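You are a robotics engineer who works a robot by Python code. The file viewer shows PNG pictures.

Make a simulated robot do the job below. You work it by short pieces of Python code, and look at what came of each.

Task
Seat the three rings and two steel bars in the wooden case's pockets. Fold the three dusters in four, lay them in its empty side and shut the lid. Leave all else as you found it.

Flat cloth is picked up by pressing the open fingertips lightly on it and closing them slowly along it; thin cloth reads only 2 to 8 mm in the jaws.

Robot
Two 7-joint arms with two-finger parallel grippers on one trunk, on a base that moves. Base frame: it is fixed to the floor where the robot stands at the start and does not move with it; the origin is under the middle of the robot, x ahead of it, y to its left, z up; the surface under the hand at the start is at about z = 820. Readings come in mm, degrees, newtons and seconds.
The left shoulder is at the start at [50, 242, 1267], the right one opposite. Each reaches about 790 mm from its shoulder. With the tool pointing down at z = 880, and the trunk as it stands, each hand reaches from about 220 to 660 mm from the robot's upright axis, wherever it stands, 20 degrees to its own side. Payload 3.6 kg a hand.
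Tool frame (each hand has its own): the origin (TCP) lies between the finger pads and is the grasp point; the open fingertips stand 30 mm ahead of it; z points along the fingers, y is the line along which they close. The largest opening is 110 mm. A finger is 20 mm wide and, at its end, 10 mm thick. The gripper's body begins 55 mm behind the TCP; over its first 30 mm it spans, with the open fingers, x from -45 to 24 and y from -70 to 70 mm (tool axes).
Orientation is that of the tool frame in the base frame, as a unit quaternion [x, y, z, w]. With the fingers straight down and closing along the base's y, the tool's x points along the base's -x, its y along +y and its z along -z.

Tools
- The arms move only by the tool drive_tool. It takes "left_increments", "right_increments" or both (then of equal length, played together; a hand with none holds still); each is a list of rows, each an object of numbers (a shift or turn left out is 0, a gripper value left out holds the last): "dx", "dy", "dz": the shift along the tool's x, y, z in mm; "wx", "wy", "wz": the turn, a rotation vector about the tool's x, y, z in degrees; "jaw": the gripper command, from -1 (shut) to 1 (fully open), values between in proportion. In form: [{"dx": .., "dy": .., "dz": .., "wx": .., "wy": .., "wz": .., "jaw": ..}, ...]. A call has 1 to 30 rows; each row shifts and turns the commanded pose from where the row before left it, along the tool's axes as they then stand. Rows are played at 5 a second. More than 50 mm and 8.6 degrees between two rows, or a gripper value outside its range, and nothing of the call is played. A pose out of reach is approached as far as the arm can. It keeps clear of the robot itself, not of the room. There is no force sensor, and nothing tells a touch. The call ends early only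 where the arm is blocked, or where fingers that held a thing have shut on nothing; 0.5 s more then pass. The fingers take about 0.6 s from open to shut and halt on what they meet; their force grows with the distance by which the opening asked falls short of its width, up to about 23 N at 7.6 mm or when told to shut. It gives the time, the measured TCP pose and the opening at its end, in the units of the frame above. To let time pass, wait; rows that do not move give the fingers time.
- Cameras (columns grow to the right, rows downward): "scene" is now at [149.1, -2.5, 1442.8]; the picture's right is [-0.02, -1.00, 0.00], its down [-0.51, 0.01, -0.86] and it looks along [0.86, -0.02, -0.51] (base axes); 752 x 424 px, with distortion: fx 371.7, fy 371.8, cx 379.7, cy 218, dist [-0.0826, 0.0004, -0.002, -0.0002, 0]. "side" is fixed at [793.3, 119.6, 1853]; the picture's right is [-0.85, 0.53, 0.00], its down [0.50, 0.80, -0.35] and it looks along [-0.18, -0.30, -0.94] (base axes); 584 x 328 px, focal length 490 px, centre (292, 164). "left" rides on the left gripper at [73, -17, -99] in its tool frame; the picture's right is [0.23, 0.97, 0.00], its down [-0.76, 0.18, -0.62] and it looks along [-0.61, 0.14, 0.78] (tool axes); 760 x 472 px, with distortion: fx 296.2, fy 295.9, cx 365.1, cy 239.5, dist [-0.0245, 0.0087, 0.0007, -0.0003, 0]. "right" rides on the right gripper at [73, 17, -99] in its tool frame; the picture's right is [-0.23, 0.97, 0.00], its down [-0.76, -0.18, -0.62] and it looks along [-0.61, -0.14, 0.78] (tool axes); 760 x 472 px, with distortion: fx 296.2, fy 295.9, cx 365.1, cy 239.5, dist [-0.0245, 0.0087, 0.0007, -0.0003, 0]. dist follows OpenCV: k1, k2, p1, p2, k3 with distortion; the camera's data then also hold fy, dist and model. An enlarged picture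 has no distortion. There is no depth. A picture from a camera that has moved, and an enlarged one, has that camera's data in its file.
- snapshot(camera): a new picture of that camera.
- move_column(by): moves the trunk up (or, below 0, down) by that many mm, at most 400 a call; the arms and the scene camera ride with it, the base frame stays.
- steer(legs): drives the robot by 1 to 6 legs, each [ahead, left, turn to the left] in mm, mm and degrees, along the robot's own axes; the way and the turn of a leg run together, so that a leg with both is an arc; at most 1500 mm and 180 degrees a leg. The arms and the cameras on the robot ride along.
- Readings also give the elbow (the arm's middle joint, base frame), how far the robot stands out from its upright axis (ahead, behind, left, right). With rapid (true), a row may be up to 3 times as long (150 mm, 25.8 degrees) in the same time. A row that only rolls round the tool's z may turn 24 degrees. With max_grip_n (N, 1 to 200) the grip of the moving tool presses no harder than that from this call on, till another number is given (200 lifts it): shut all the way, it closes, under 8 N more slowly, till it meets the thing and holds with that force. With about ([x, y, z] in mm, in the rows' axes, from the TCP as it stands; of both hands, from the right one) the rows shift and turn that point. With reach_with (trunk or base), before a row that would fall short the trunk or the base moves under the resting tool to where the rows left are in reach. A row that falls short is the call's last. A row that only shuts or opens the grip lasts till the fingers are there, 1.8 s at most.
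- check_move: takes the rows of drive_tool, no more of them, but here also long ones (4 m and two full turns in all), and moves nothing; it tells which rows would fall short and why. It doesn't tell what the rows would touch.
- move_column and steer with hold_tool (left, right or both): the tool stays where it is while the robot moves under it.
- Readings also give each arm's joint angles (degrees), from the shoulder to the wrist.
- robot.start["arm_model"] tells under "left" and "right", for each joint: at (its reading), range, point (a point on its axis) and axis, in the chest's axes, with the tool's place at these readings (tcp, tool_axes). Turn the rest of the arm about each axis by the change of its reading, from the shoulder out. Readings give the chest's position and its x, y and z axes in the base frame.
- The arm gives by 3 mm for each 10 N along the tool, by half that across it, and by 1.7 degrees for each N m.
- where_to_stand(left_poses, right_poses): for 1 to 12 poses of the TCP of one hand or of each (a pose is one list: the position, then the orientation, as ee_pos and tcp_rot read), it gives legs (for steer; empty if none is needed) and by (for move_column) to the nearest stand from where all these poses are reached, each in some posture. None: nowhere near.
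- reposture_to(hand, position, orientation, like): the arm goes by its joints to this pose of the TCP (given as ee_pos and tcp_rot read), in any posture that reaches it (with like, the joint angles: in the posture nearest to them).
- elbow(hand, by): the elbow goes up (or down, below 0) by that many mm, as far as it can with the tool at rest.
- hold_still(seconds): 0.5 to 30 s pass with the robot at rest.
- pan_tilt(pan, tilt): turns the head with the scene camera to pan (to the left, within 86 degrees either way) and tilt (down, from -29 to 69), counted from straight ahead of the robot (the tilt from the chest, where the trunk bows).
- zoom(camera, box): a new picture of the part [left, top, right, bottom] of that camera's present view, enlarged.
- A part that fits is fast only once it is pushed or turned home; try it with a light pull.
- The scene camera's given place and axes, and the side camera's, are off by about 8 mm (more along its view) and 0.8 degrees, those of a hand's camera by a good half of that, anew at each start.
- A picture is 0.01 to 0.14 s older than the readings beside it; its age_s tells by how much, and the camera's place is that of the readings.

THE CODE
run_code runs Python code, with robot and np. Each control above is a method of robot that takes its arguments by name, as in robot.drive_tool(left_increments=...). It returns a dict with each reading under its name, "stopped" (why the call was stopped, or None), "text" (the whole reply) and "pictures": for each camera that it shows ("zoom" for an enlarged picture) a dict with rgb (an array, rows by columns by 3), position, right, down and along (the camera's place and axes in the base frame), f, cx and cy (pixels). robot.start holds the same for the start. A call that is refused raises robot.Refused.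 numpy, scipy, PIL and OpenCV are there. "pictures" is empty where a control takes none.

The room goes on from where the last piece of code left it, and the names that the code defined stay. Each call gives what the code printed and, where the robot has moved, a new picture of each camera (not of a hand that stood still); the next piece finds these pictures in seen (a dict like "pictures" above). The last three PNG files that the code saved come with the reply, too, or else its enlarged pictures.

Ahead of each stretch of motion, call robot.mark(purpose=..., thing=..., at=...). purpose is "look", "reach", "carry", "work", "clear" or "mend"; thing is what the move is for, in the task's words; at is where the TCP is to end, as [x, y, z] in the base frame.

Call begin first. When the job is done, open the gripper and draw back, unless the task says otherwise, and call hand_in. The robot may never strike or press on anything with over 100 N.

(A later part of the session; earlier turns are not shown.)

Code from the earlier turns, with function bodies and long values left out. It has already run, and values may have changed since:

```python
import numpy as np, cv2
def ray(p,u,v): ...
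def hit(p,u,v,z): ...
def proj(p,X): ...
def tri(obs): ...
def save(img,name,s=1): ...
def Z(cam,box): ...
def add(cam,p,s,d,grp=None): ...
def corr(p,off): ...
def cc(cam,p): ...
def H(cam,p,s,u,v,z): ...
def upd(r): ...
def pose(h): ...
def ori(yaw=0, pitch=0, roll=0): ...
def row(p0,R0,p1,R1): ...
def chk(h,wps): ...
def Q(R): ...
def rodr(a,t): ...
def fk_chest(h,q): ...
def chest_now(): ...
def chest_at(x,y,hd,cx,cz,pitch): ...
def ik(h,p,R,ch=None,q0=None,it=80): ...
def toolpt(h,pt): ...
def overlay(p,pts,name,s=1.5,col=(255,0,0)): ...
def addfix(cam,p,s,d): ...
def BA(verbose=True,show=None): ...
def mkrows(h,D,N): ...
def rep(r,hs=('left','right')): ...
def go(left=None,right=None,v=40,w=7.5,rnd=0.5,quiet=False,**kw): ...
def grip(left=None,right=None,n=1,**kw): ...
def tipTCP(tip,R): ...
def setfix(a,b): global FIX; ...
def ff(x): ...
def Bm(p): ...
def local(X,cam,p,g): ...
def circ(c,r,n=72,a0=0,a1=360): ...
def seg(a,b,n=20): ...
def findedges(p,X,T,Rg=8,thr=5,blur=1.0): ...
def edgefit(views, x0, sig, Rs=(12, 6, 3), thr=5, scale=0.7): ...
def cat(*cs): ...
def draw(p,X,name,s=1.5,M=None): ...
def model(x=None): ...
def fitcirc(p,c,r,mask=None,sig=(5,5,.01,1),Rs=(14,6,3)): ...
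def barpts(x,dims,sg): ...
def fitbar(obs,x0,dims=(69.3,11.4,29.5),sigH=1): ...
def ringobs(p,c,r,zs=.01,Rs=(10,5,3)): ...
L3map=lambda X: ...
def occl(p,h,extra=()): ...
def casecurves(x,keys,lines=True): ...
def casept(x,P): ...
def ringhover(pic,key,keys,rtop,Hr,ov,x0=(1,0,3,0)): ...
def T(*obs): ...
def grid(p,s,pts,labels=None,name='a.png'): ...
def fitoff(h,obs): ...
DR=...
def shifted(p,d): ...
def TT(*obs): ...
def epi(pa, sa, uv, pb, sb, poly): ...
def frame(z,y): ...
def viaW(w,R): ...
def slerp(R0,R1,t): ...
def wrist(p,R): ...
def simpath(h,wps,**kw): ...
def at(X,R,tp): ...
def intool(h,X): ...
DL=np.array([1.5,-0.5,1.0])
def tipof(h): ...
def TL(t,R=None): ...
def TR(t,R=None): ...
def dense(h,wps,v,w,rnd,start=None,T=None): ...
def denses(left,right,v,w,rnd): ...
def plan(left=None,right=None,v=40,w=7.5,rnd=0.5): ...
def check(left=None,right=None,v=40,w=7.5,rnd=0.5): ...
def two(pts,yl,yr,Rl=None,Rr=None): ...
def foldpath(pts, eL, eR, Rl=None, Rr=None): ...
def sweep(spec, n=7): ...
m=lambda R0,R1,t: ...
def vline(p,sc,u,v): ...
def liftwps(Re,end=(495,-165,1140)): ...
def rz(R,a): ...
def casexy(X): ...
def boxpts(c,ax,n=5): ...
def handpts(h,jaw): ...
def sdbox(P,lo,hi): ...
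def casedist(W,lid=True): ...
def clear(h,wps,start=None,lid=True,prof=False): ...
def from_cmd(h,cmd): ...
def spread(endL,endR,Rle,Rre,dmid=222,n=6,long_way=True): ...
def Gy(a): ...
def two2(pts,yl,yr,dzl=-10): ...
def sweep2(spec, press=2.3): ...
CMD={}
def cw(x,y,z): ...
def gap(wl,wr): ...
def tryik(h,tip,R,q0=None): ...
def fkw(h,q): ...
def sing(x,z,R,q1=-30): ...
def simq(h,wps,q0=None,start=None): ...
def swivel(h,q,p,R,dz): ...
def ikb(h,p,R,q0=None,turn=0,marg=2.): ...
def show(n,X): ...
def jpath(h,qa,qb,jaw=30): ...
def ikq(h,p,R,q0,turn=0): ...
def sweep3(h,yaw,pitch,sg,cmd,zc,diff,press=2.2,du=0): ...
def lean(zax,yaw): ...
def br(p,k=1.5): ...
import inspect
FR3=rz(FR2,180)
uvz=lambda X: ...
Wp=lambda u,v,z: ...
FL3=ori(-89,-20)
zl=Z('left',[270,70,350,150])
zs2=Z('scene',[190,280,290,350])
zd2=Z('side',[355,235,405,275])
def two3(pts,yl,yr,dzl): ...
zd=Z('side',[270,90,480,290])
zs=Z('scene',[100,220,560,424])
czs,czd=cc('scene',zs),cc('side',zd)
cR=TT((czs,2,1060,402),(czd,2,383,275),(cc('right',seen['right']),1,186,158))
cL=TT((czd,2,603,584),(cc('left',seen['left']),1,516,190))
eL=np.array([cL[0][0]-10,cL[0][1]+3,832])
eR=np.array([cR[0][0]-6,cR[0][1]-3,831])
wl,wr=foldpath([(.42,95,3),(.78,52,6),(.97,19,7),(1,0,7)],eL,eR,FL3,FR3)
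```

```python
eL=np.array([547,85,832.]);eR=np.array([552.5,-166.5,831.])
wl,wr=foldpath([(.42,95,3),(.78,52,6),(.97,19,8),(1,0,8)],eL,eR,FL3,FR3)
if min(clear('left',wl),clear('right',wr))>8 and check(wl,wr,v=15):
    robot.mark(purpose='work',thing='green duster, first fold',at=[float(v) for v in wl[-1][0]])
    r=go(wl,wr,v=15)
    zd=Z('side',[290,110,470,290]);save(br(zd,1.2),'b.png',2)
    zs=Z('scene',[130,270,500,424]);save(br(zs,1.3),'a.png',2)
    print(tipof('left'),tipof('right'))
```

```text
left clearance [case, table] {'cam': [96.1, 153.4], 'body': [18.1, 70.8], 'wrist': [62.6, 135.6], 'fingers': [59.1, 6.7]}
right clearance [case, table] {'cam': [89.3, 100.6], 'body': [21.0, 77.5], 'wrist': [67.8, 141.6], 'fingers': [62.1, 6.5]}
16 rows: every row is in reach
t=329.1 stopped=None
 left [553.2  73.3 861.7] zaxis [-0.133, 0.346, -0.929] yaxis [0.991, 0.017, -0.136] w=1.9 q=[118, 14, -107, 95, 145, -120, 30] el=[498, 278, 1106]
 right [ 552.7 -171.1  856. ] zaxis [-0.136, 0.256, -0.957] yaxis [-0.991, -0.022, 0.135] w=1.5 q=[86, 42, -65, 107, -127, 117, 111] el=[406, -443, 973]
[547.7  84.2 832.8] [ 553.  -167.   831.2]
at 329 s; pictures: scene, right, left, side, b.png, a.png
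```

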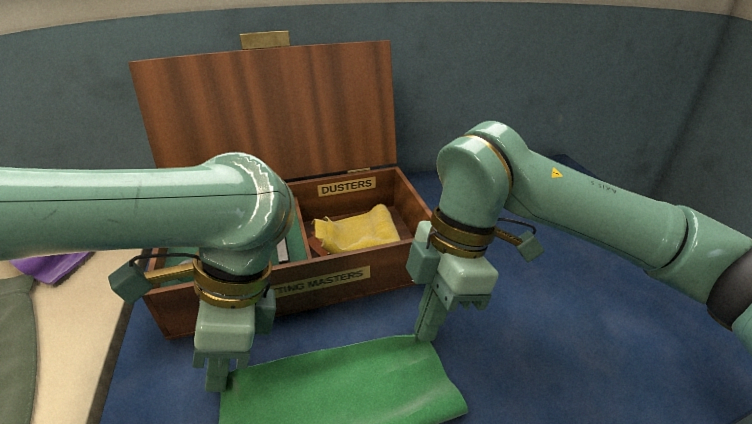

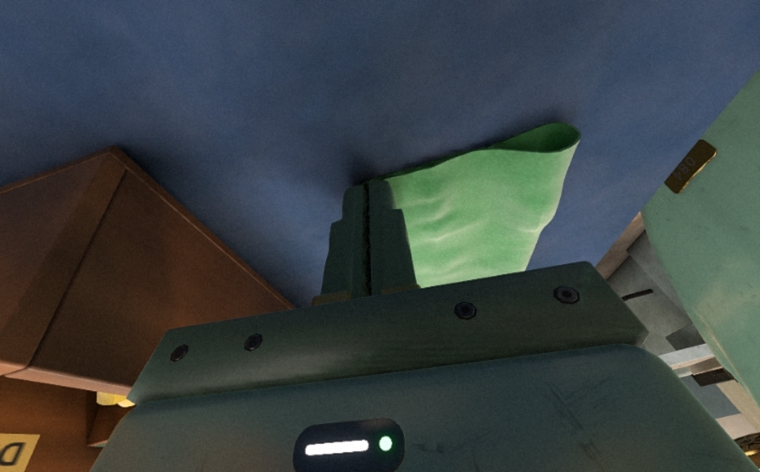

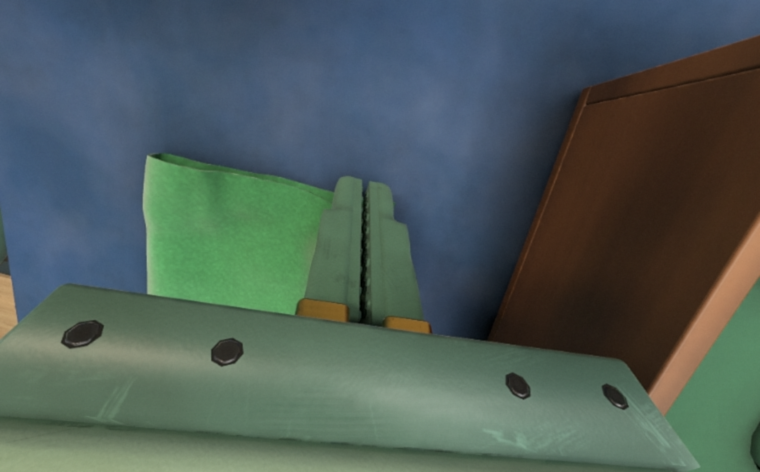

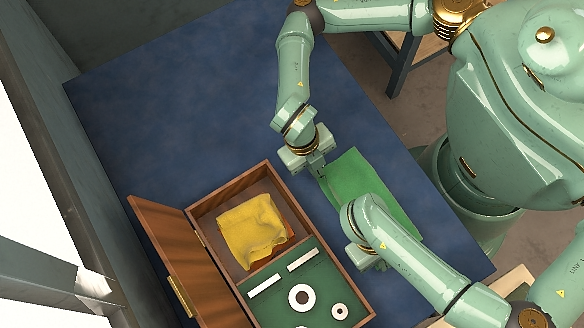

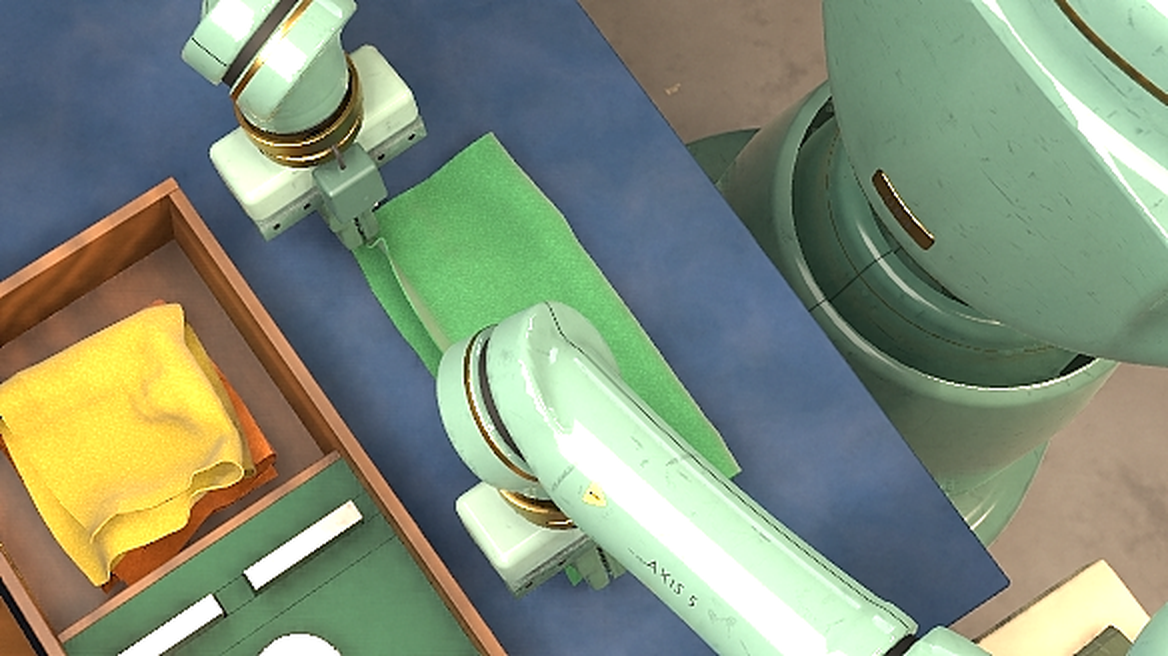

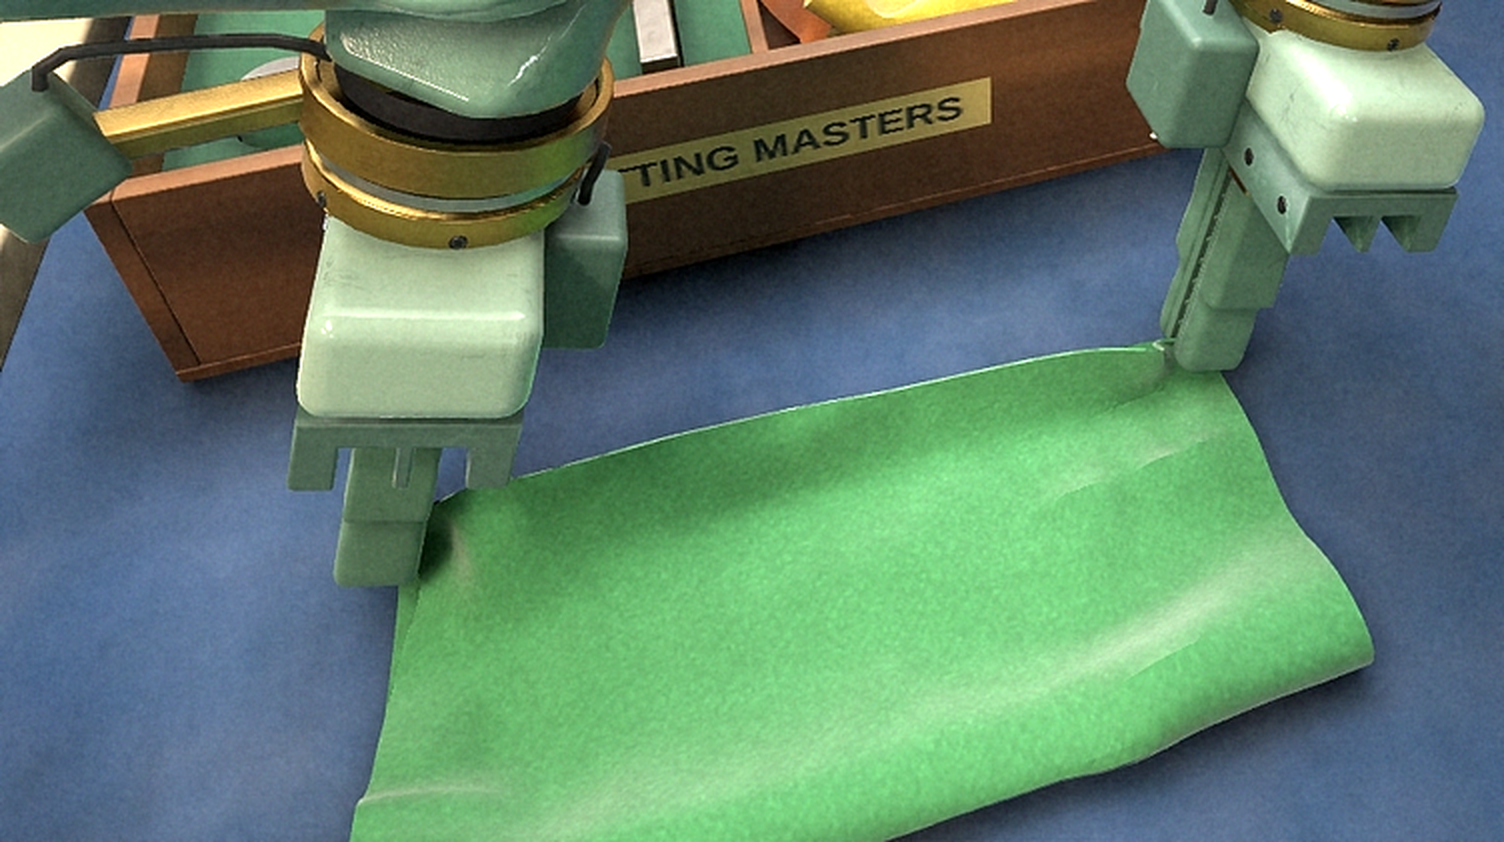

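```python
Rl0,Rr0=Gy(8)*FL3,Gy(8)*FR3
EL,ER=ori(-4,0,-4),ori(186,0,-4)
wl=[(TL([553,89,833],Gy(6)*FL3),Gy(6)*FL3,24,5),(TL([553,96,852],Gy(4)*FL3),Gy(4)*FL3,26,12),(TL([545,94,878],FL3),FL3,30,20),(TL([496,66,862],EL),EL,43)]
wr=[(TR([559,-168,833],Gy(6)*FR3),Gy(6)*FR3,24,5),(TR([560,-172,853],Gy(4)*FR3),Gy(4)*FR3,26,12),(TR([552,-172,878],FR3),FR3,30,20),(TR([499,-162,862],ER),ER,43)]
print(simq('left',wl)[::8].round());print(simq('right',wr)[::8].round());a=clear('left',wl);b=clear('right',wr);gap(wl,wr)
print(ER.as_matrix().round(2))
```

```text
[[ 118.   14. -107.   95.  145. -120.   29.    0.  499.  278. 1105.]
 [ 121.   17. -106.   98.  143. -119.   31.    0.  494.  290. 1118.]
 [ 127.   19. -107.  104.  144. -113.   45.    0.  483.  302. 1149.]
 [ 129.   23. -109.  109.  142. -100.   66.    0.  475.  322. 1157.]
 [ 132.   27. -112.  116.  135.  -86.   89.    0.  464.  343. 1166.]]
[[  86.   42.  -65.  107. -127.  117.  111.    0.  407. -443.  973.]
 [  88.   43.  -63.  110. -128.  117.  112.    0.  404. -450.  984.]
 [  92.   45.  -66.  116. -126.  118.   97.    0.  404. -456. 1003.]
 [  97.   45.  -72.  118. -124.  117.   73.    0.  408. -454. 1018.]
 [ 101.   44.  -78.  122. -124.  115.   49.    0.  412. -451. 1034.]]
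left clearance [case, table] {'cam': [96.6, 154.5], 'body': [16.1, 71.4], 'wrist': [63.2, 136.2], 'fingers': [45.5, 7.2]}
right clearance [case, table] {'cam': [81.5, 101.2], 'body': [19.2, 78.0], 'wrist': [68.2, 142.1], 'fingers': [48.1, 6.8]}
hand gap 122.8
[[ 1.   0.1 -0. ]
 [ 0.1 -1.   0.1]
 [ 0.  -0.1 -1. ]]
at 329 s; pictures: none, as the robot has not moved
```

```python
if min(a,b)>8 and check(wl,wr,v=25,w=8):
    robot.mark(purpose='reach',thing='the two ends of the once-folded green duster',at=[float(v) for v in wl[-1][0]])
    r=go(wl,wr,v=25,w=8,rnd=0.4)
    zd=Z('side',[290,110,470,290]);save(br(zd,1.2),'b.png',2)
    zl=Z('left',[200,20,520,260]);save(br(zl,1.3),'a.png',2)
    zr=Z('right',[210,20,530,260]);save(br(zr,1.3),'c.png',2)
    print(tipof('left'),tipof('right'))
```

```text
19 rows: every row is in reach
t=333.5 stopped=None
 left [497.9  68.1 892.9] zaxis [-0.007, -0.076, -0.997] yaxis [0.07, 0.995, -0.076] w=41.8 q=[133, 29, -113, 121, 129, -79, 105] el=[457, 355, 1170]
 right [ 495.1 -159.8  887.8] zaxis [-0.012, 0.071, -0.997] yaxis [0.098, -0.993, -0.072] w=41.4 q=[104, 44, -81, 125, -124, 114, 36] el=[414, -449, 1042]
[496.2  66.3 862. ] [ 499.2 -161.2  861.8]
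at 333 s; pictures: scene, right, left, side, b.png, a.png, c.png
```

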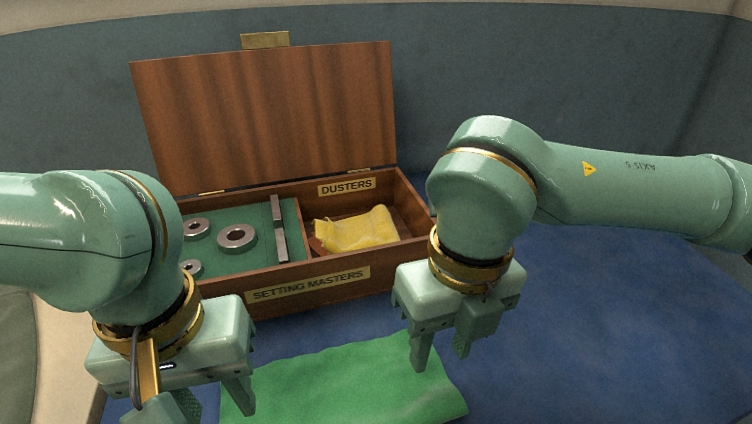

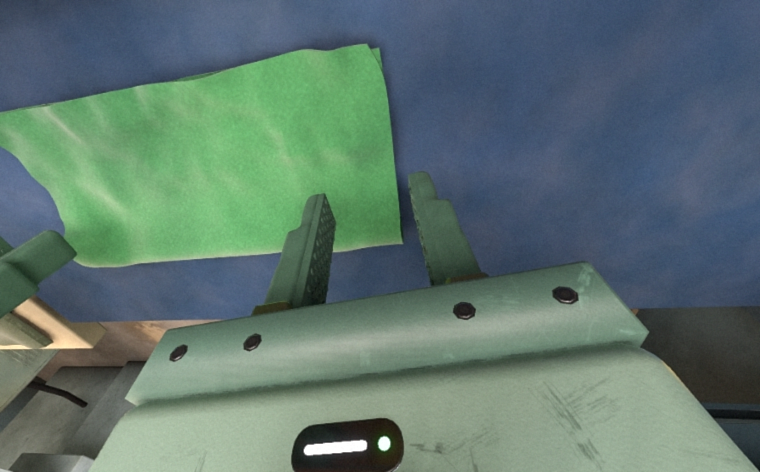

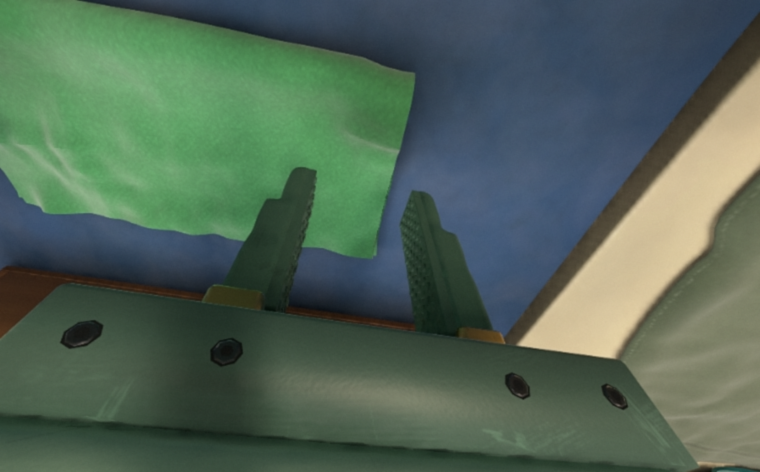

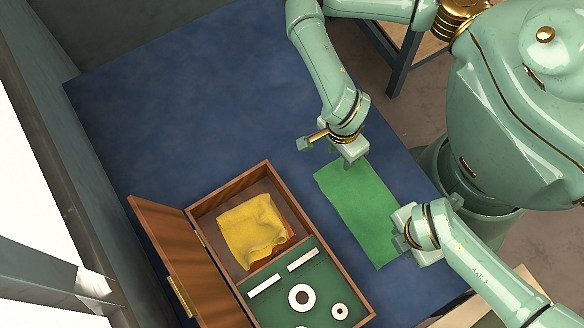

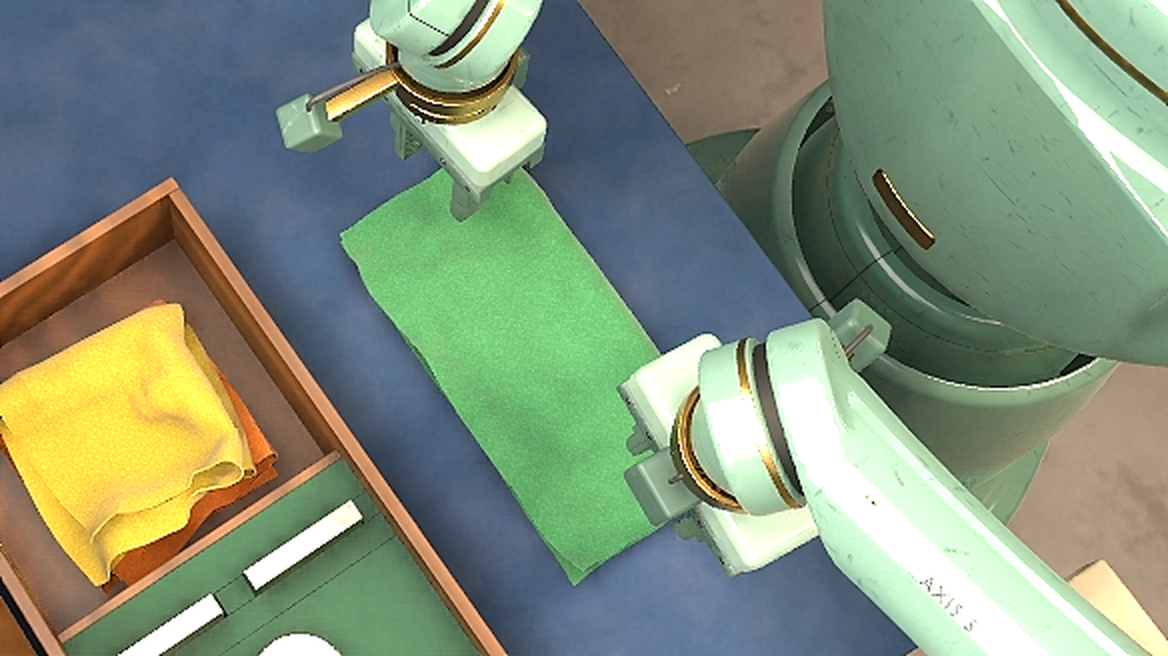

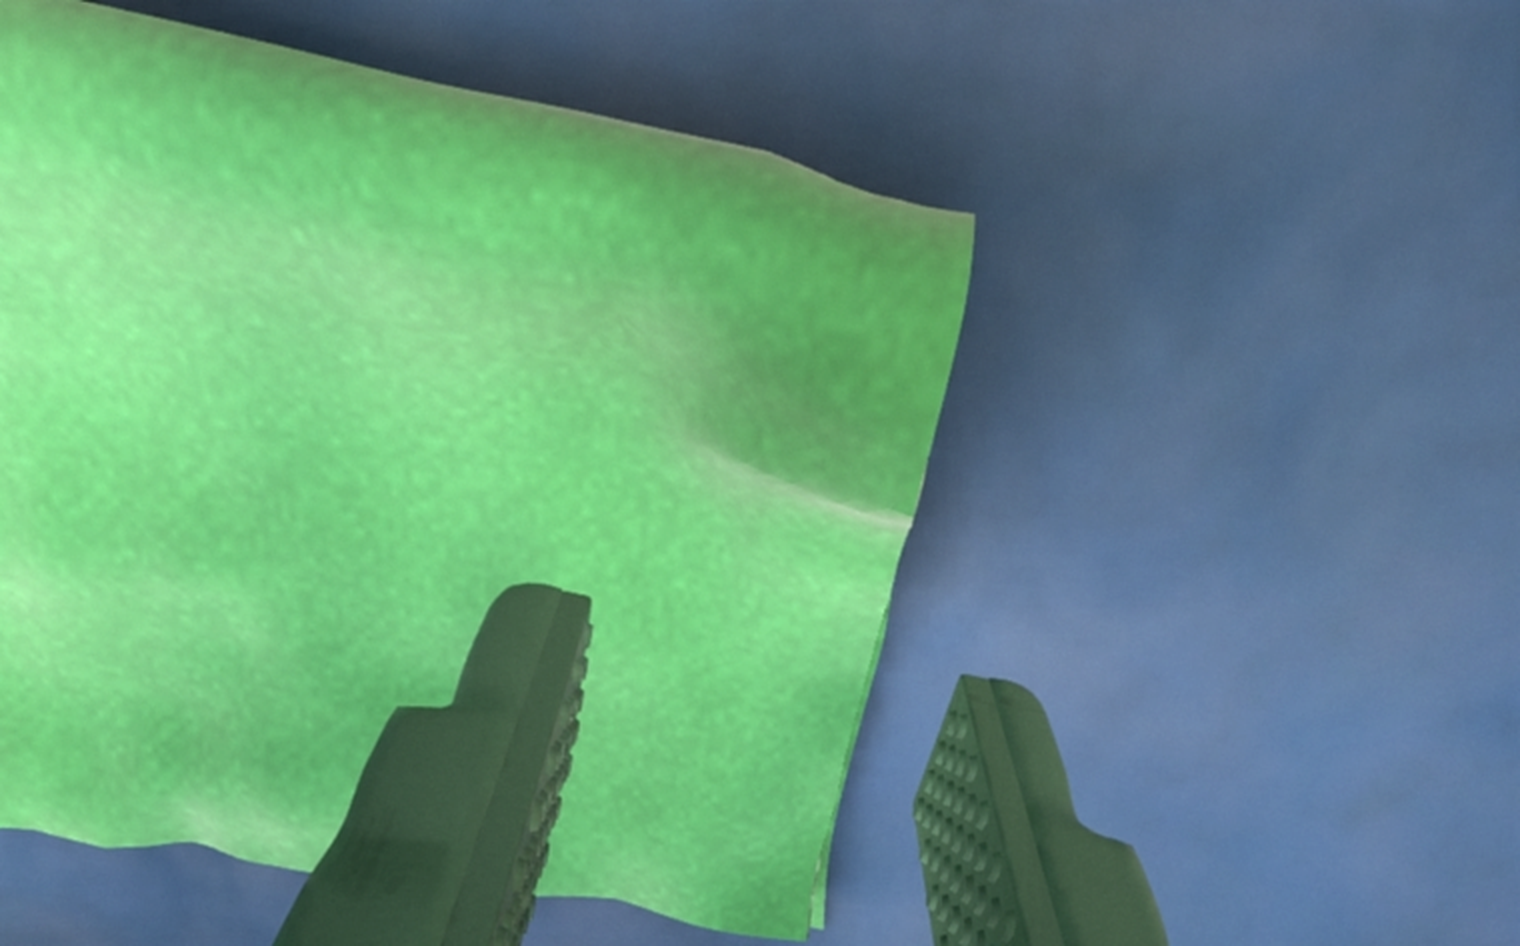

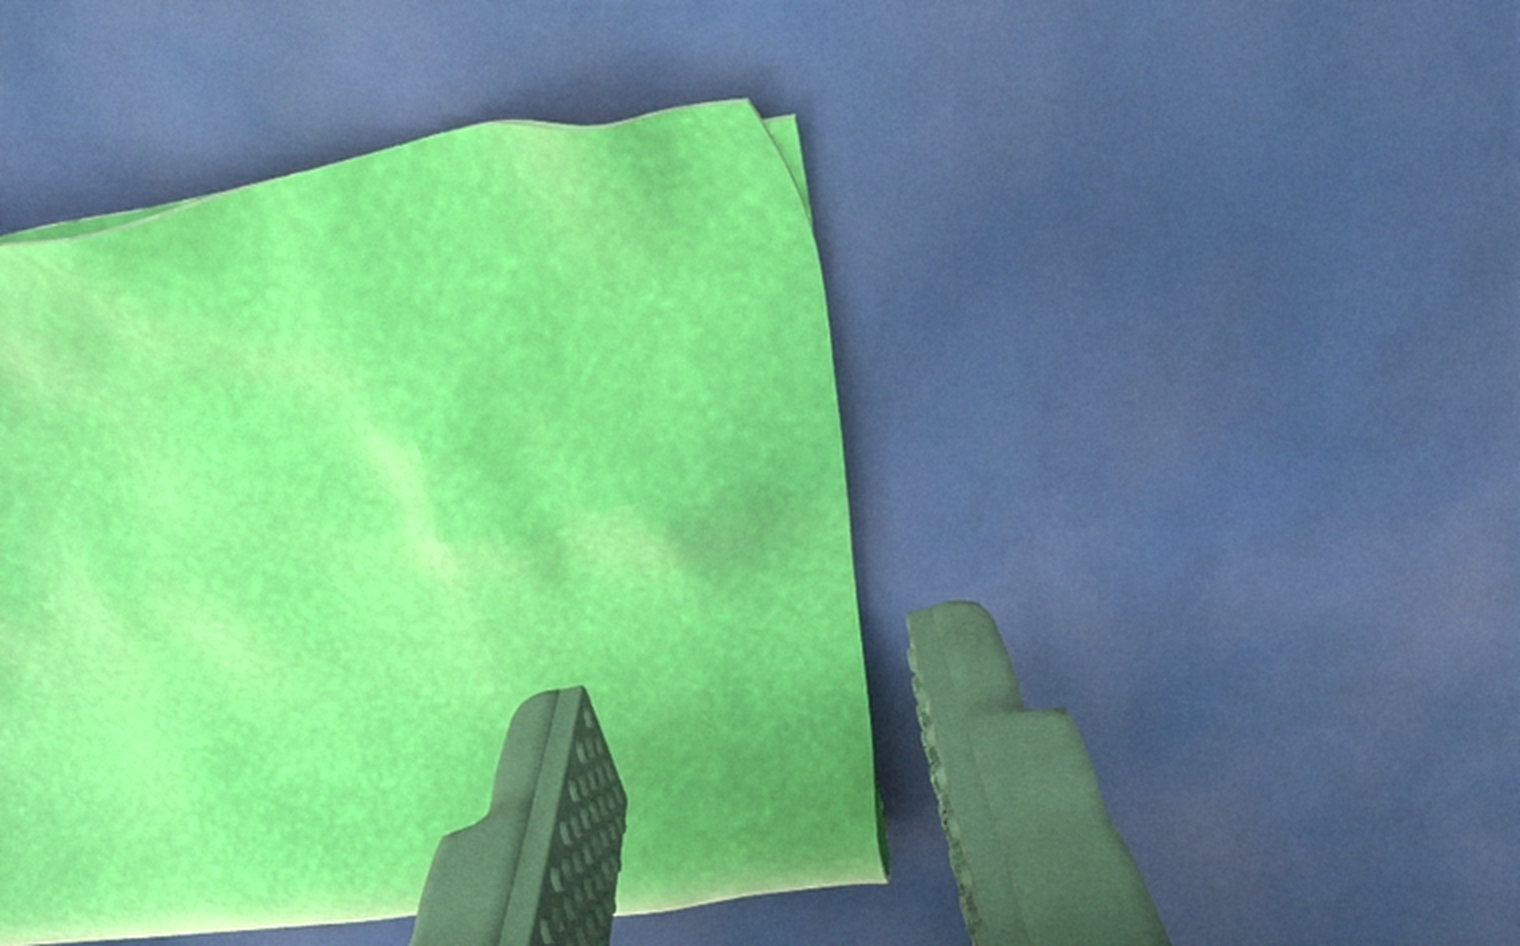

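```python
print('L',[H('left',zl,2,u,v,z).round(1).tolist() for u,v,z in [(974,214,836),(950,380,838),(912,522,830),(885,620,828),(860,740,826),(835,850,828),(824,928,836)]])
print('R',[H('right',zr,2,u,v,z).round(1).tolist() for u,v,z in [(795,115,832),(815,240,830),(835,380,830),(850,520,830),(865,660,833),(875,790,838),(887,882,836)]])
czd=cc('side',zd)
print(TT((czd,2,341,234),(cc('right',zr),2,795,115)),TT((czd,2,577,584),(cc('left',zl),2,824,928)))
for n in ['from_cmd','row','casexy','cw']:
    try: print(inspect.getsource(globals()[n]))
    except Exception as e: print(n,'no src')
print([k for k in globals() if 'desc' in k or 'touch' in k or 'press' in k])
```

```text
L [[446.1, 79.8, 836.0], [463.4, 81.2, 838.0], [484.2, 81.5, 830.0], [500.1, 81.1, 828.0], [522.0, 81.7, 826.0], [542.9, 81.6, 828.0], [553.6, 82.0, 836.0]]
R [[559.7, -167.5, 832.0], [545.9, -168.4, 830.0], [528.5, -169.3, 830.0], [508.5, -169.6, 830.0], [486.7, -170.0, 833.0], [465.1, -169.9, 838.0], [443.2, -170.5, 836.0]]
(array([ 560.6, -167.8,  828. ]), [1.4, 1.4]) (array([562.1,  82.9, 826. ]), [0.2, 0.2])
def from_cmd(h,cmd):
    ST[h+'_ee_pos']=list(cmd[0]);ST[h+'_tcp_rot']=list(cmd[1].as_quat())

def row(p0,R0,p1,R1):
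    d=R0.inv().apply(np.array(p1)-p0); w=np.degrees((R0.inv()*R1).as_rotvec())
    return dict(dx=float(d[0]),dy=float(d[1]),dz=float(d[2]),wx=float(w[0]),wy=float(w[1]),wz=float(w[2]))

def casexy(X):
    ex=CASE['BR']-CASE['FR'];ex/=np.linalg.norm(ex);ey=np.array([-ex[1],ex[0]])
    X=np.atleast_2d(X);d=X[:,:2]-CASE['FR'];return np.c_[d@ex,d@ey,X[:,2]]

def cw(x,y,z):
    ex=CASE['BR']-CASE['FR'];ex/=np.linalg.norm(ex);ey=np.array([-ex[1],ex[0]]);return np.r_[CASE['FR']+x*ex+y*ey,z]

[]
at 333 s; pictures: none, as the robot has not moved
```

```python
def endpose(h,x,yedge,yaw,sg,zc,inn=33,w=43,ro=5.5,press=2.3):
    R=ori(yaw,0,ro*sg);D=DL if h=='left' else DR;d=-1 if h=='left' else 1
    p=np.array([x,yedge+d*inn,0])+D-R.apply([0,sg*w/2,30]);p[2]=zc-press-R.apply([0,-sg*(w/2+6),30])[2];return p,R
pl,Rl=endpose('left',498,81.3,-0.5,-1,819.7);pr,Rr=endpose('right',498,-169.8,181,-1,817.3)
print(pl,pr,pl+Rl.apply([0,21.5,30])-DL,pr+Rr.apply([0,21.5,30])-DR)
wl=[(pl+[0,0,16],Rl,43,10),(pl,Rl,43,5)];wr=[(pr+[0,0,16],Rr,43,10),(pr,Rr,43,5)]
if min(clear('left',wl),clear('right',wr))>8:
    robot.mark(purpose='reach',thing='the two ends of the once-folded green duster',at=[float(v) for v in pl])
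    r=go(wl,wr,v=10,rnd=0.3);CMD['left']=(pl,Rl);CMD['right']=(pr,Rr)
    print('deflection',pose('left')[0]-pl,pose('right')[0]-pr)
    zl=Z('left',[260,110,470,260]);save(br(zl,1.3),'a.png',2)
    zr=Z('right',[260,110,470,260]);save(br(zr,1.3),'c.png',2)
```

```text
[499.7  72.1 849.9] [ 494.  -157.5  847.5] [498.4  91.1 817. ] [ 498.7 -179.6  819.5]
left clearance [case, table] {'cam': [199.0, 116.9], 'body': [85.9, 77.8], 'wrist': [111.3, 143.8], 'fingers': [122.0, -4.5]}
right clearance [case, table] {'cam': [61.1, 115.5], 'body': [116.2, 80.3], 'wrist': [119.8, 146.3], 'fingers': [128.5, -2.0]}
t=335.4 stopped=None
 left [499.2  72.5 851.8] zaxis [0.001, -0.086, -0.996] yaxis [0.014, 0.996, -0.086] w=41.4 q=[128, 29, -116, 122, 120, -74, 109] el=[466, 357, 1146]
 right [ 493.6 -157.7  850.6] zaxis [-0.003, 0.09, -0.996] yaxis [0.024, -0.996, -0.09] w=41.4 q=[98, 44, -82, 126, -128, 109, 42] el=[410, -451, 1018]
deflection [-0.5  0.4  1.9] [-0.4 -0.2  3.1]
at 335 s; pictures: scene, right, left, side, a.png, c.png
```

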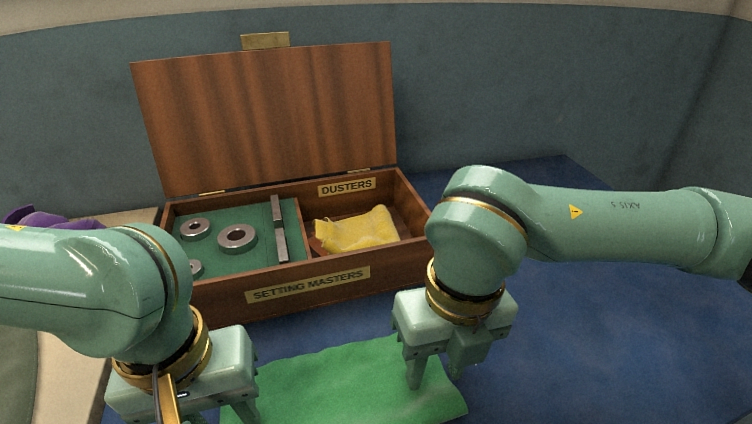

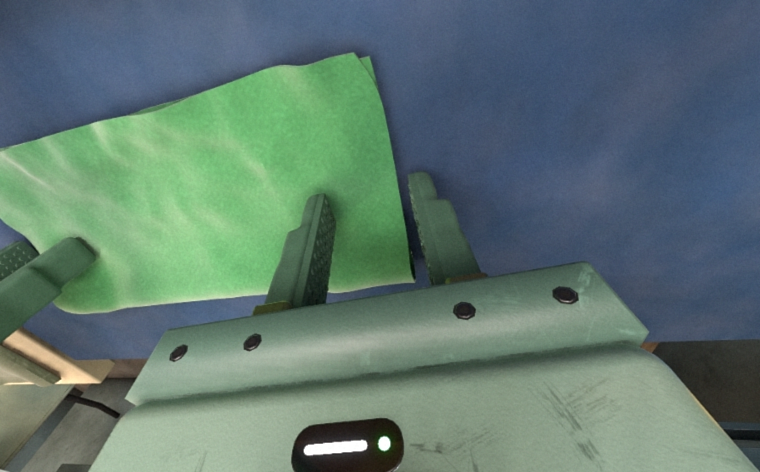

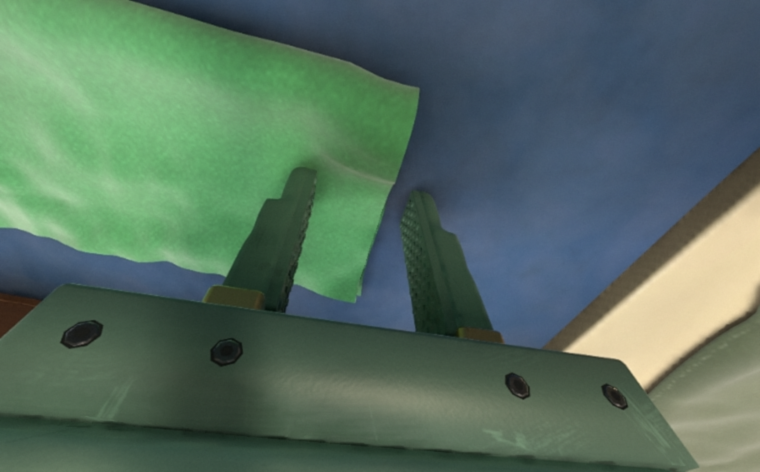

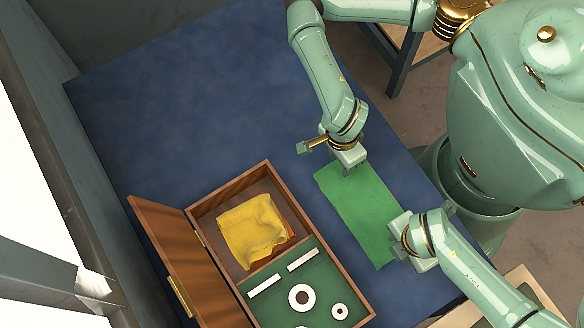

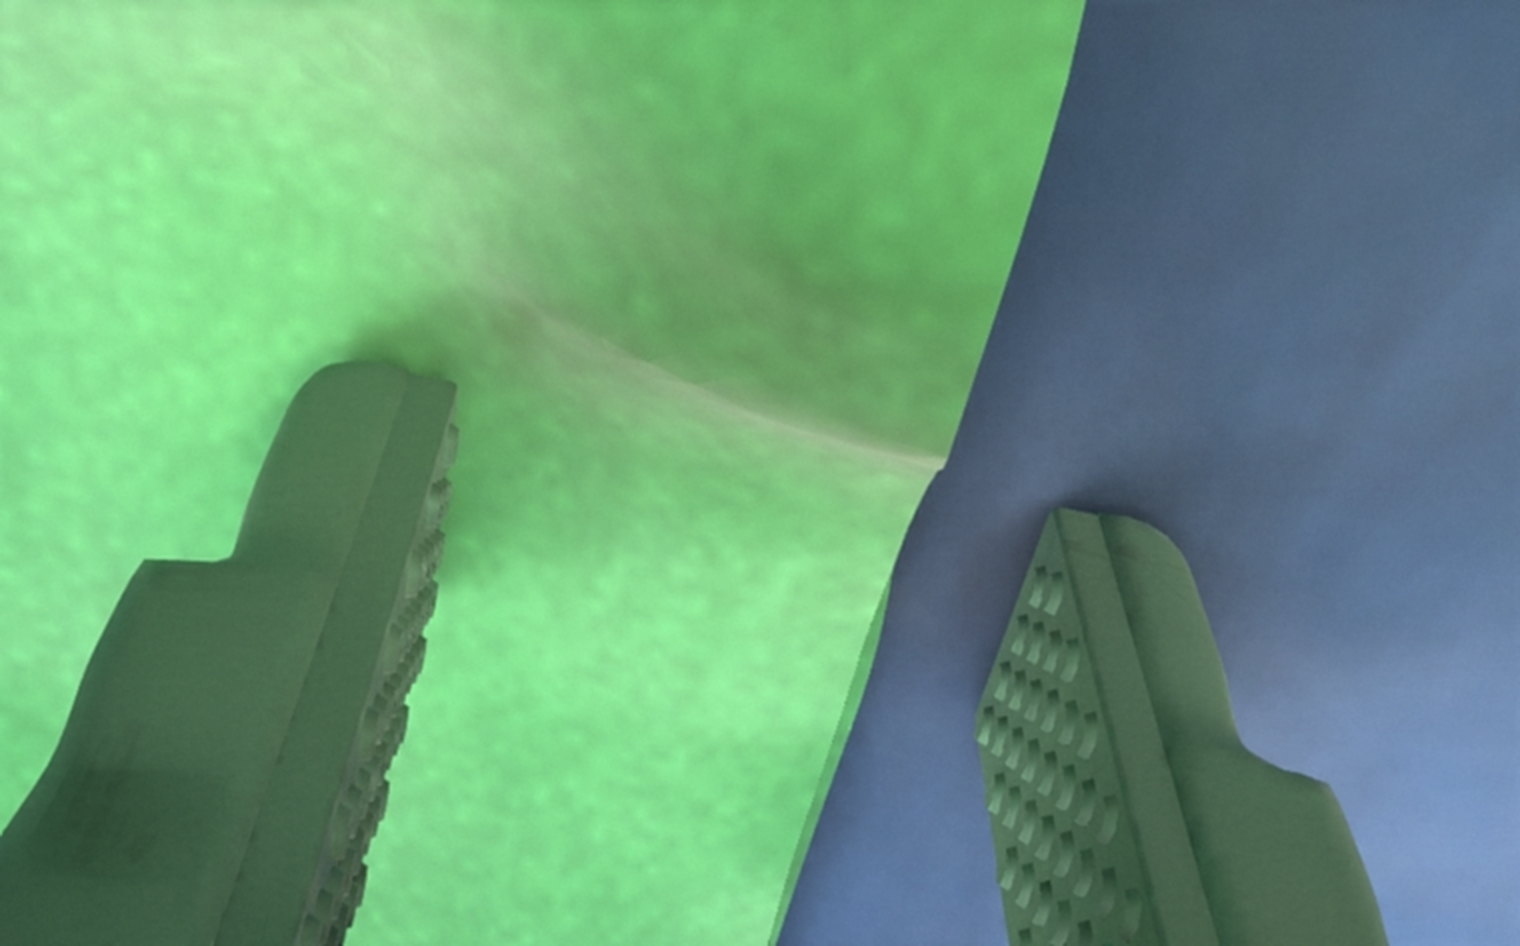

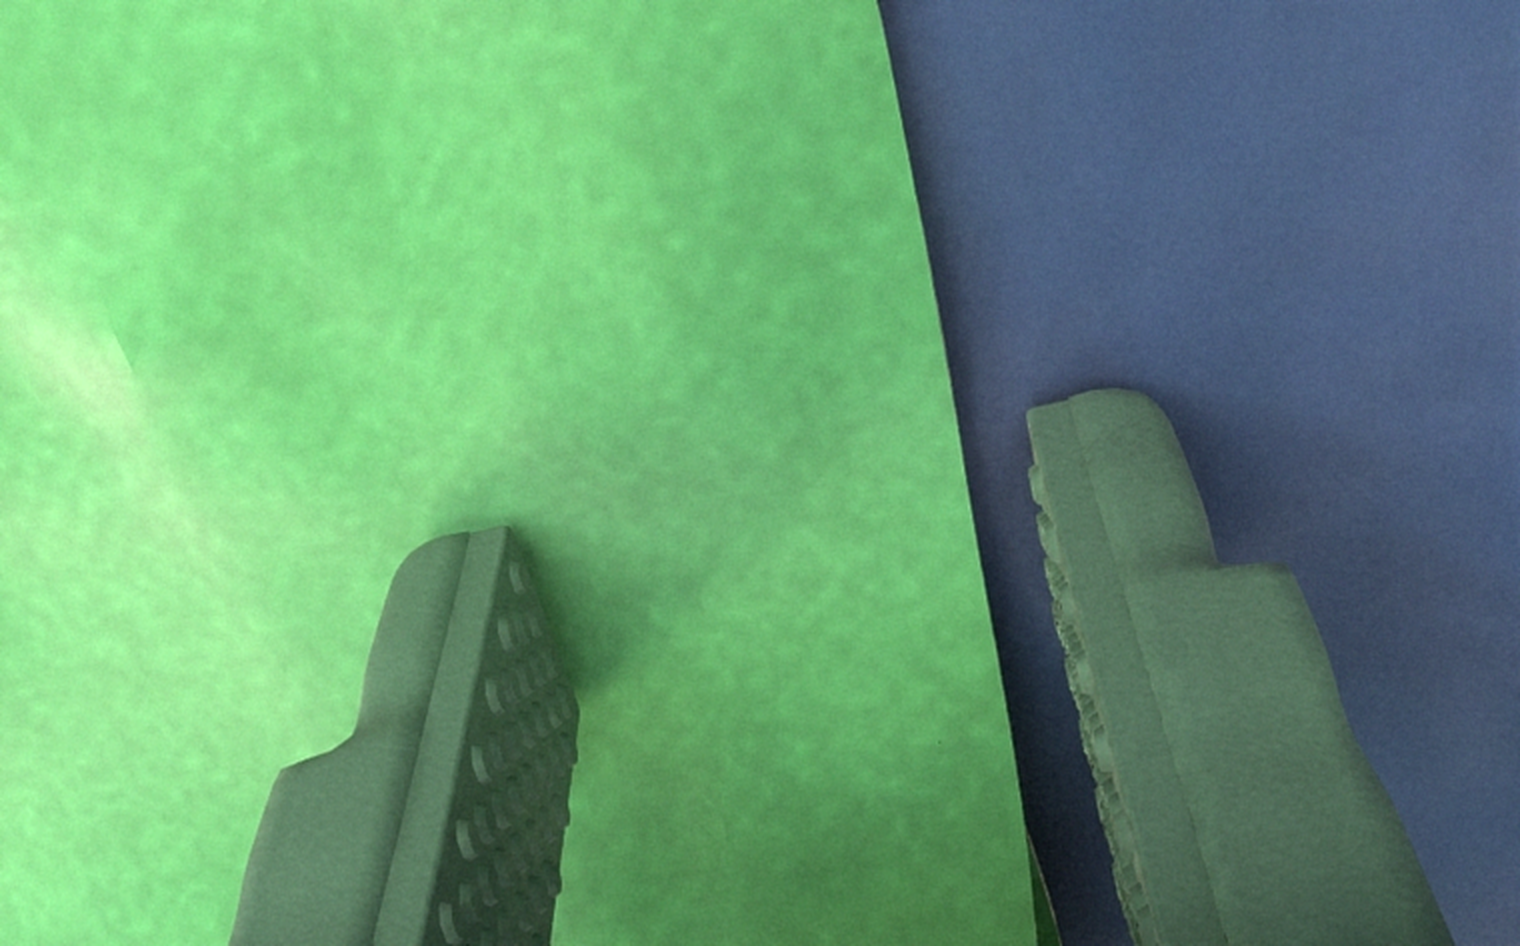

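```python
robot.mark(purpose='work',thing='green duster, pinch both ends',at=[float(v) for v in pl])
sweep2({'left':(-0.5,-1,CMD['left'],819.6,4.5),'right':(181,-1,CMD['right'],817.9,4.5)})
zl=Z('left',[260,90,470,260]);save(br(zl,1.3),'a.png',2)
zr=Z('right',[260,90,470,260]);save(br(zr,1.3),'c.png',2)
zd=Z('side',[290,110,470,290]);save(br(zd,1.2),'b.png',2)
```

```text
t=337.5 stopped=None
 left [498.8  52.5 851.1] zaxis [0.002, -0.098, -0.995] yaxis [0.008, 0.995, -0.098] w=2.6 q=[128, 26, -115, 121, 120, -73, 111] el=[473, 340, 1145]
 right [ 493.2 -138.   849.4] zaxis [-0.001, 0.104, -0.995] yaxis [0.024, -0.994, -0.104] w=6.7 q=[97, 41, -82, 125, -129, 109, 45] el=[421, -437, 1013]
at 338 s; pictures: scene, right, left, side, a.png, c.png, b.png
```

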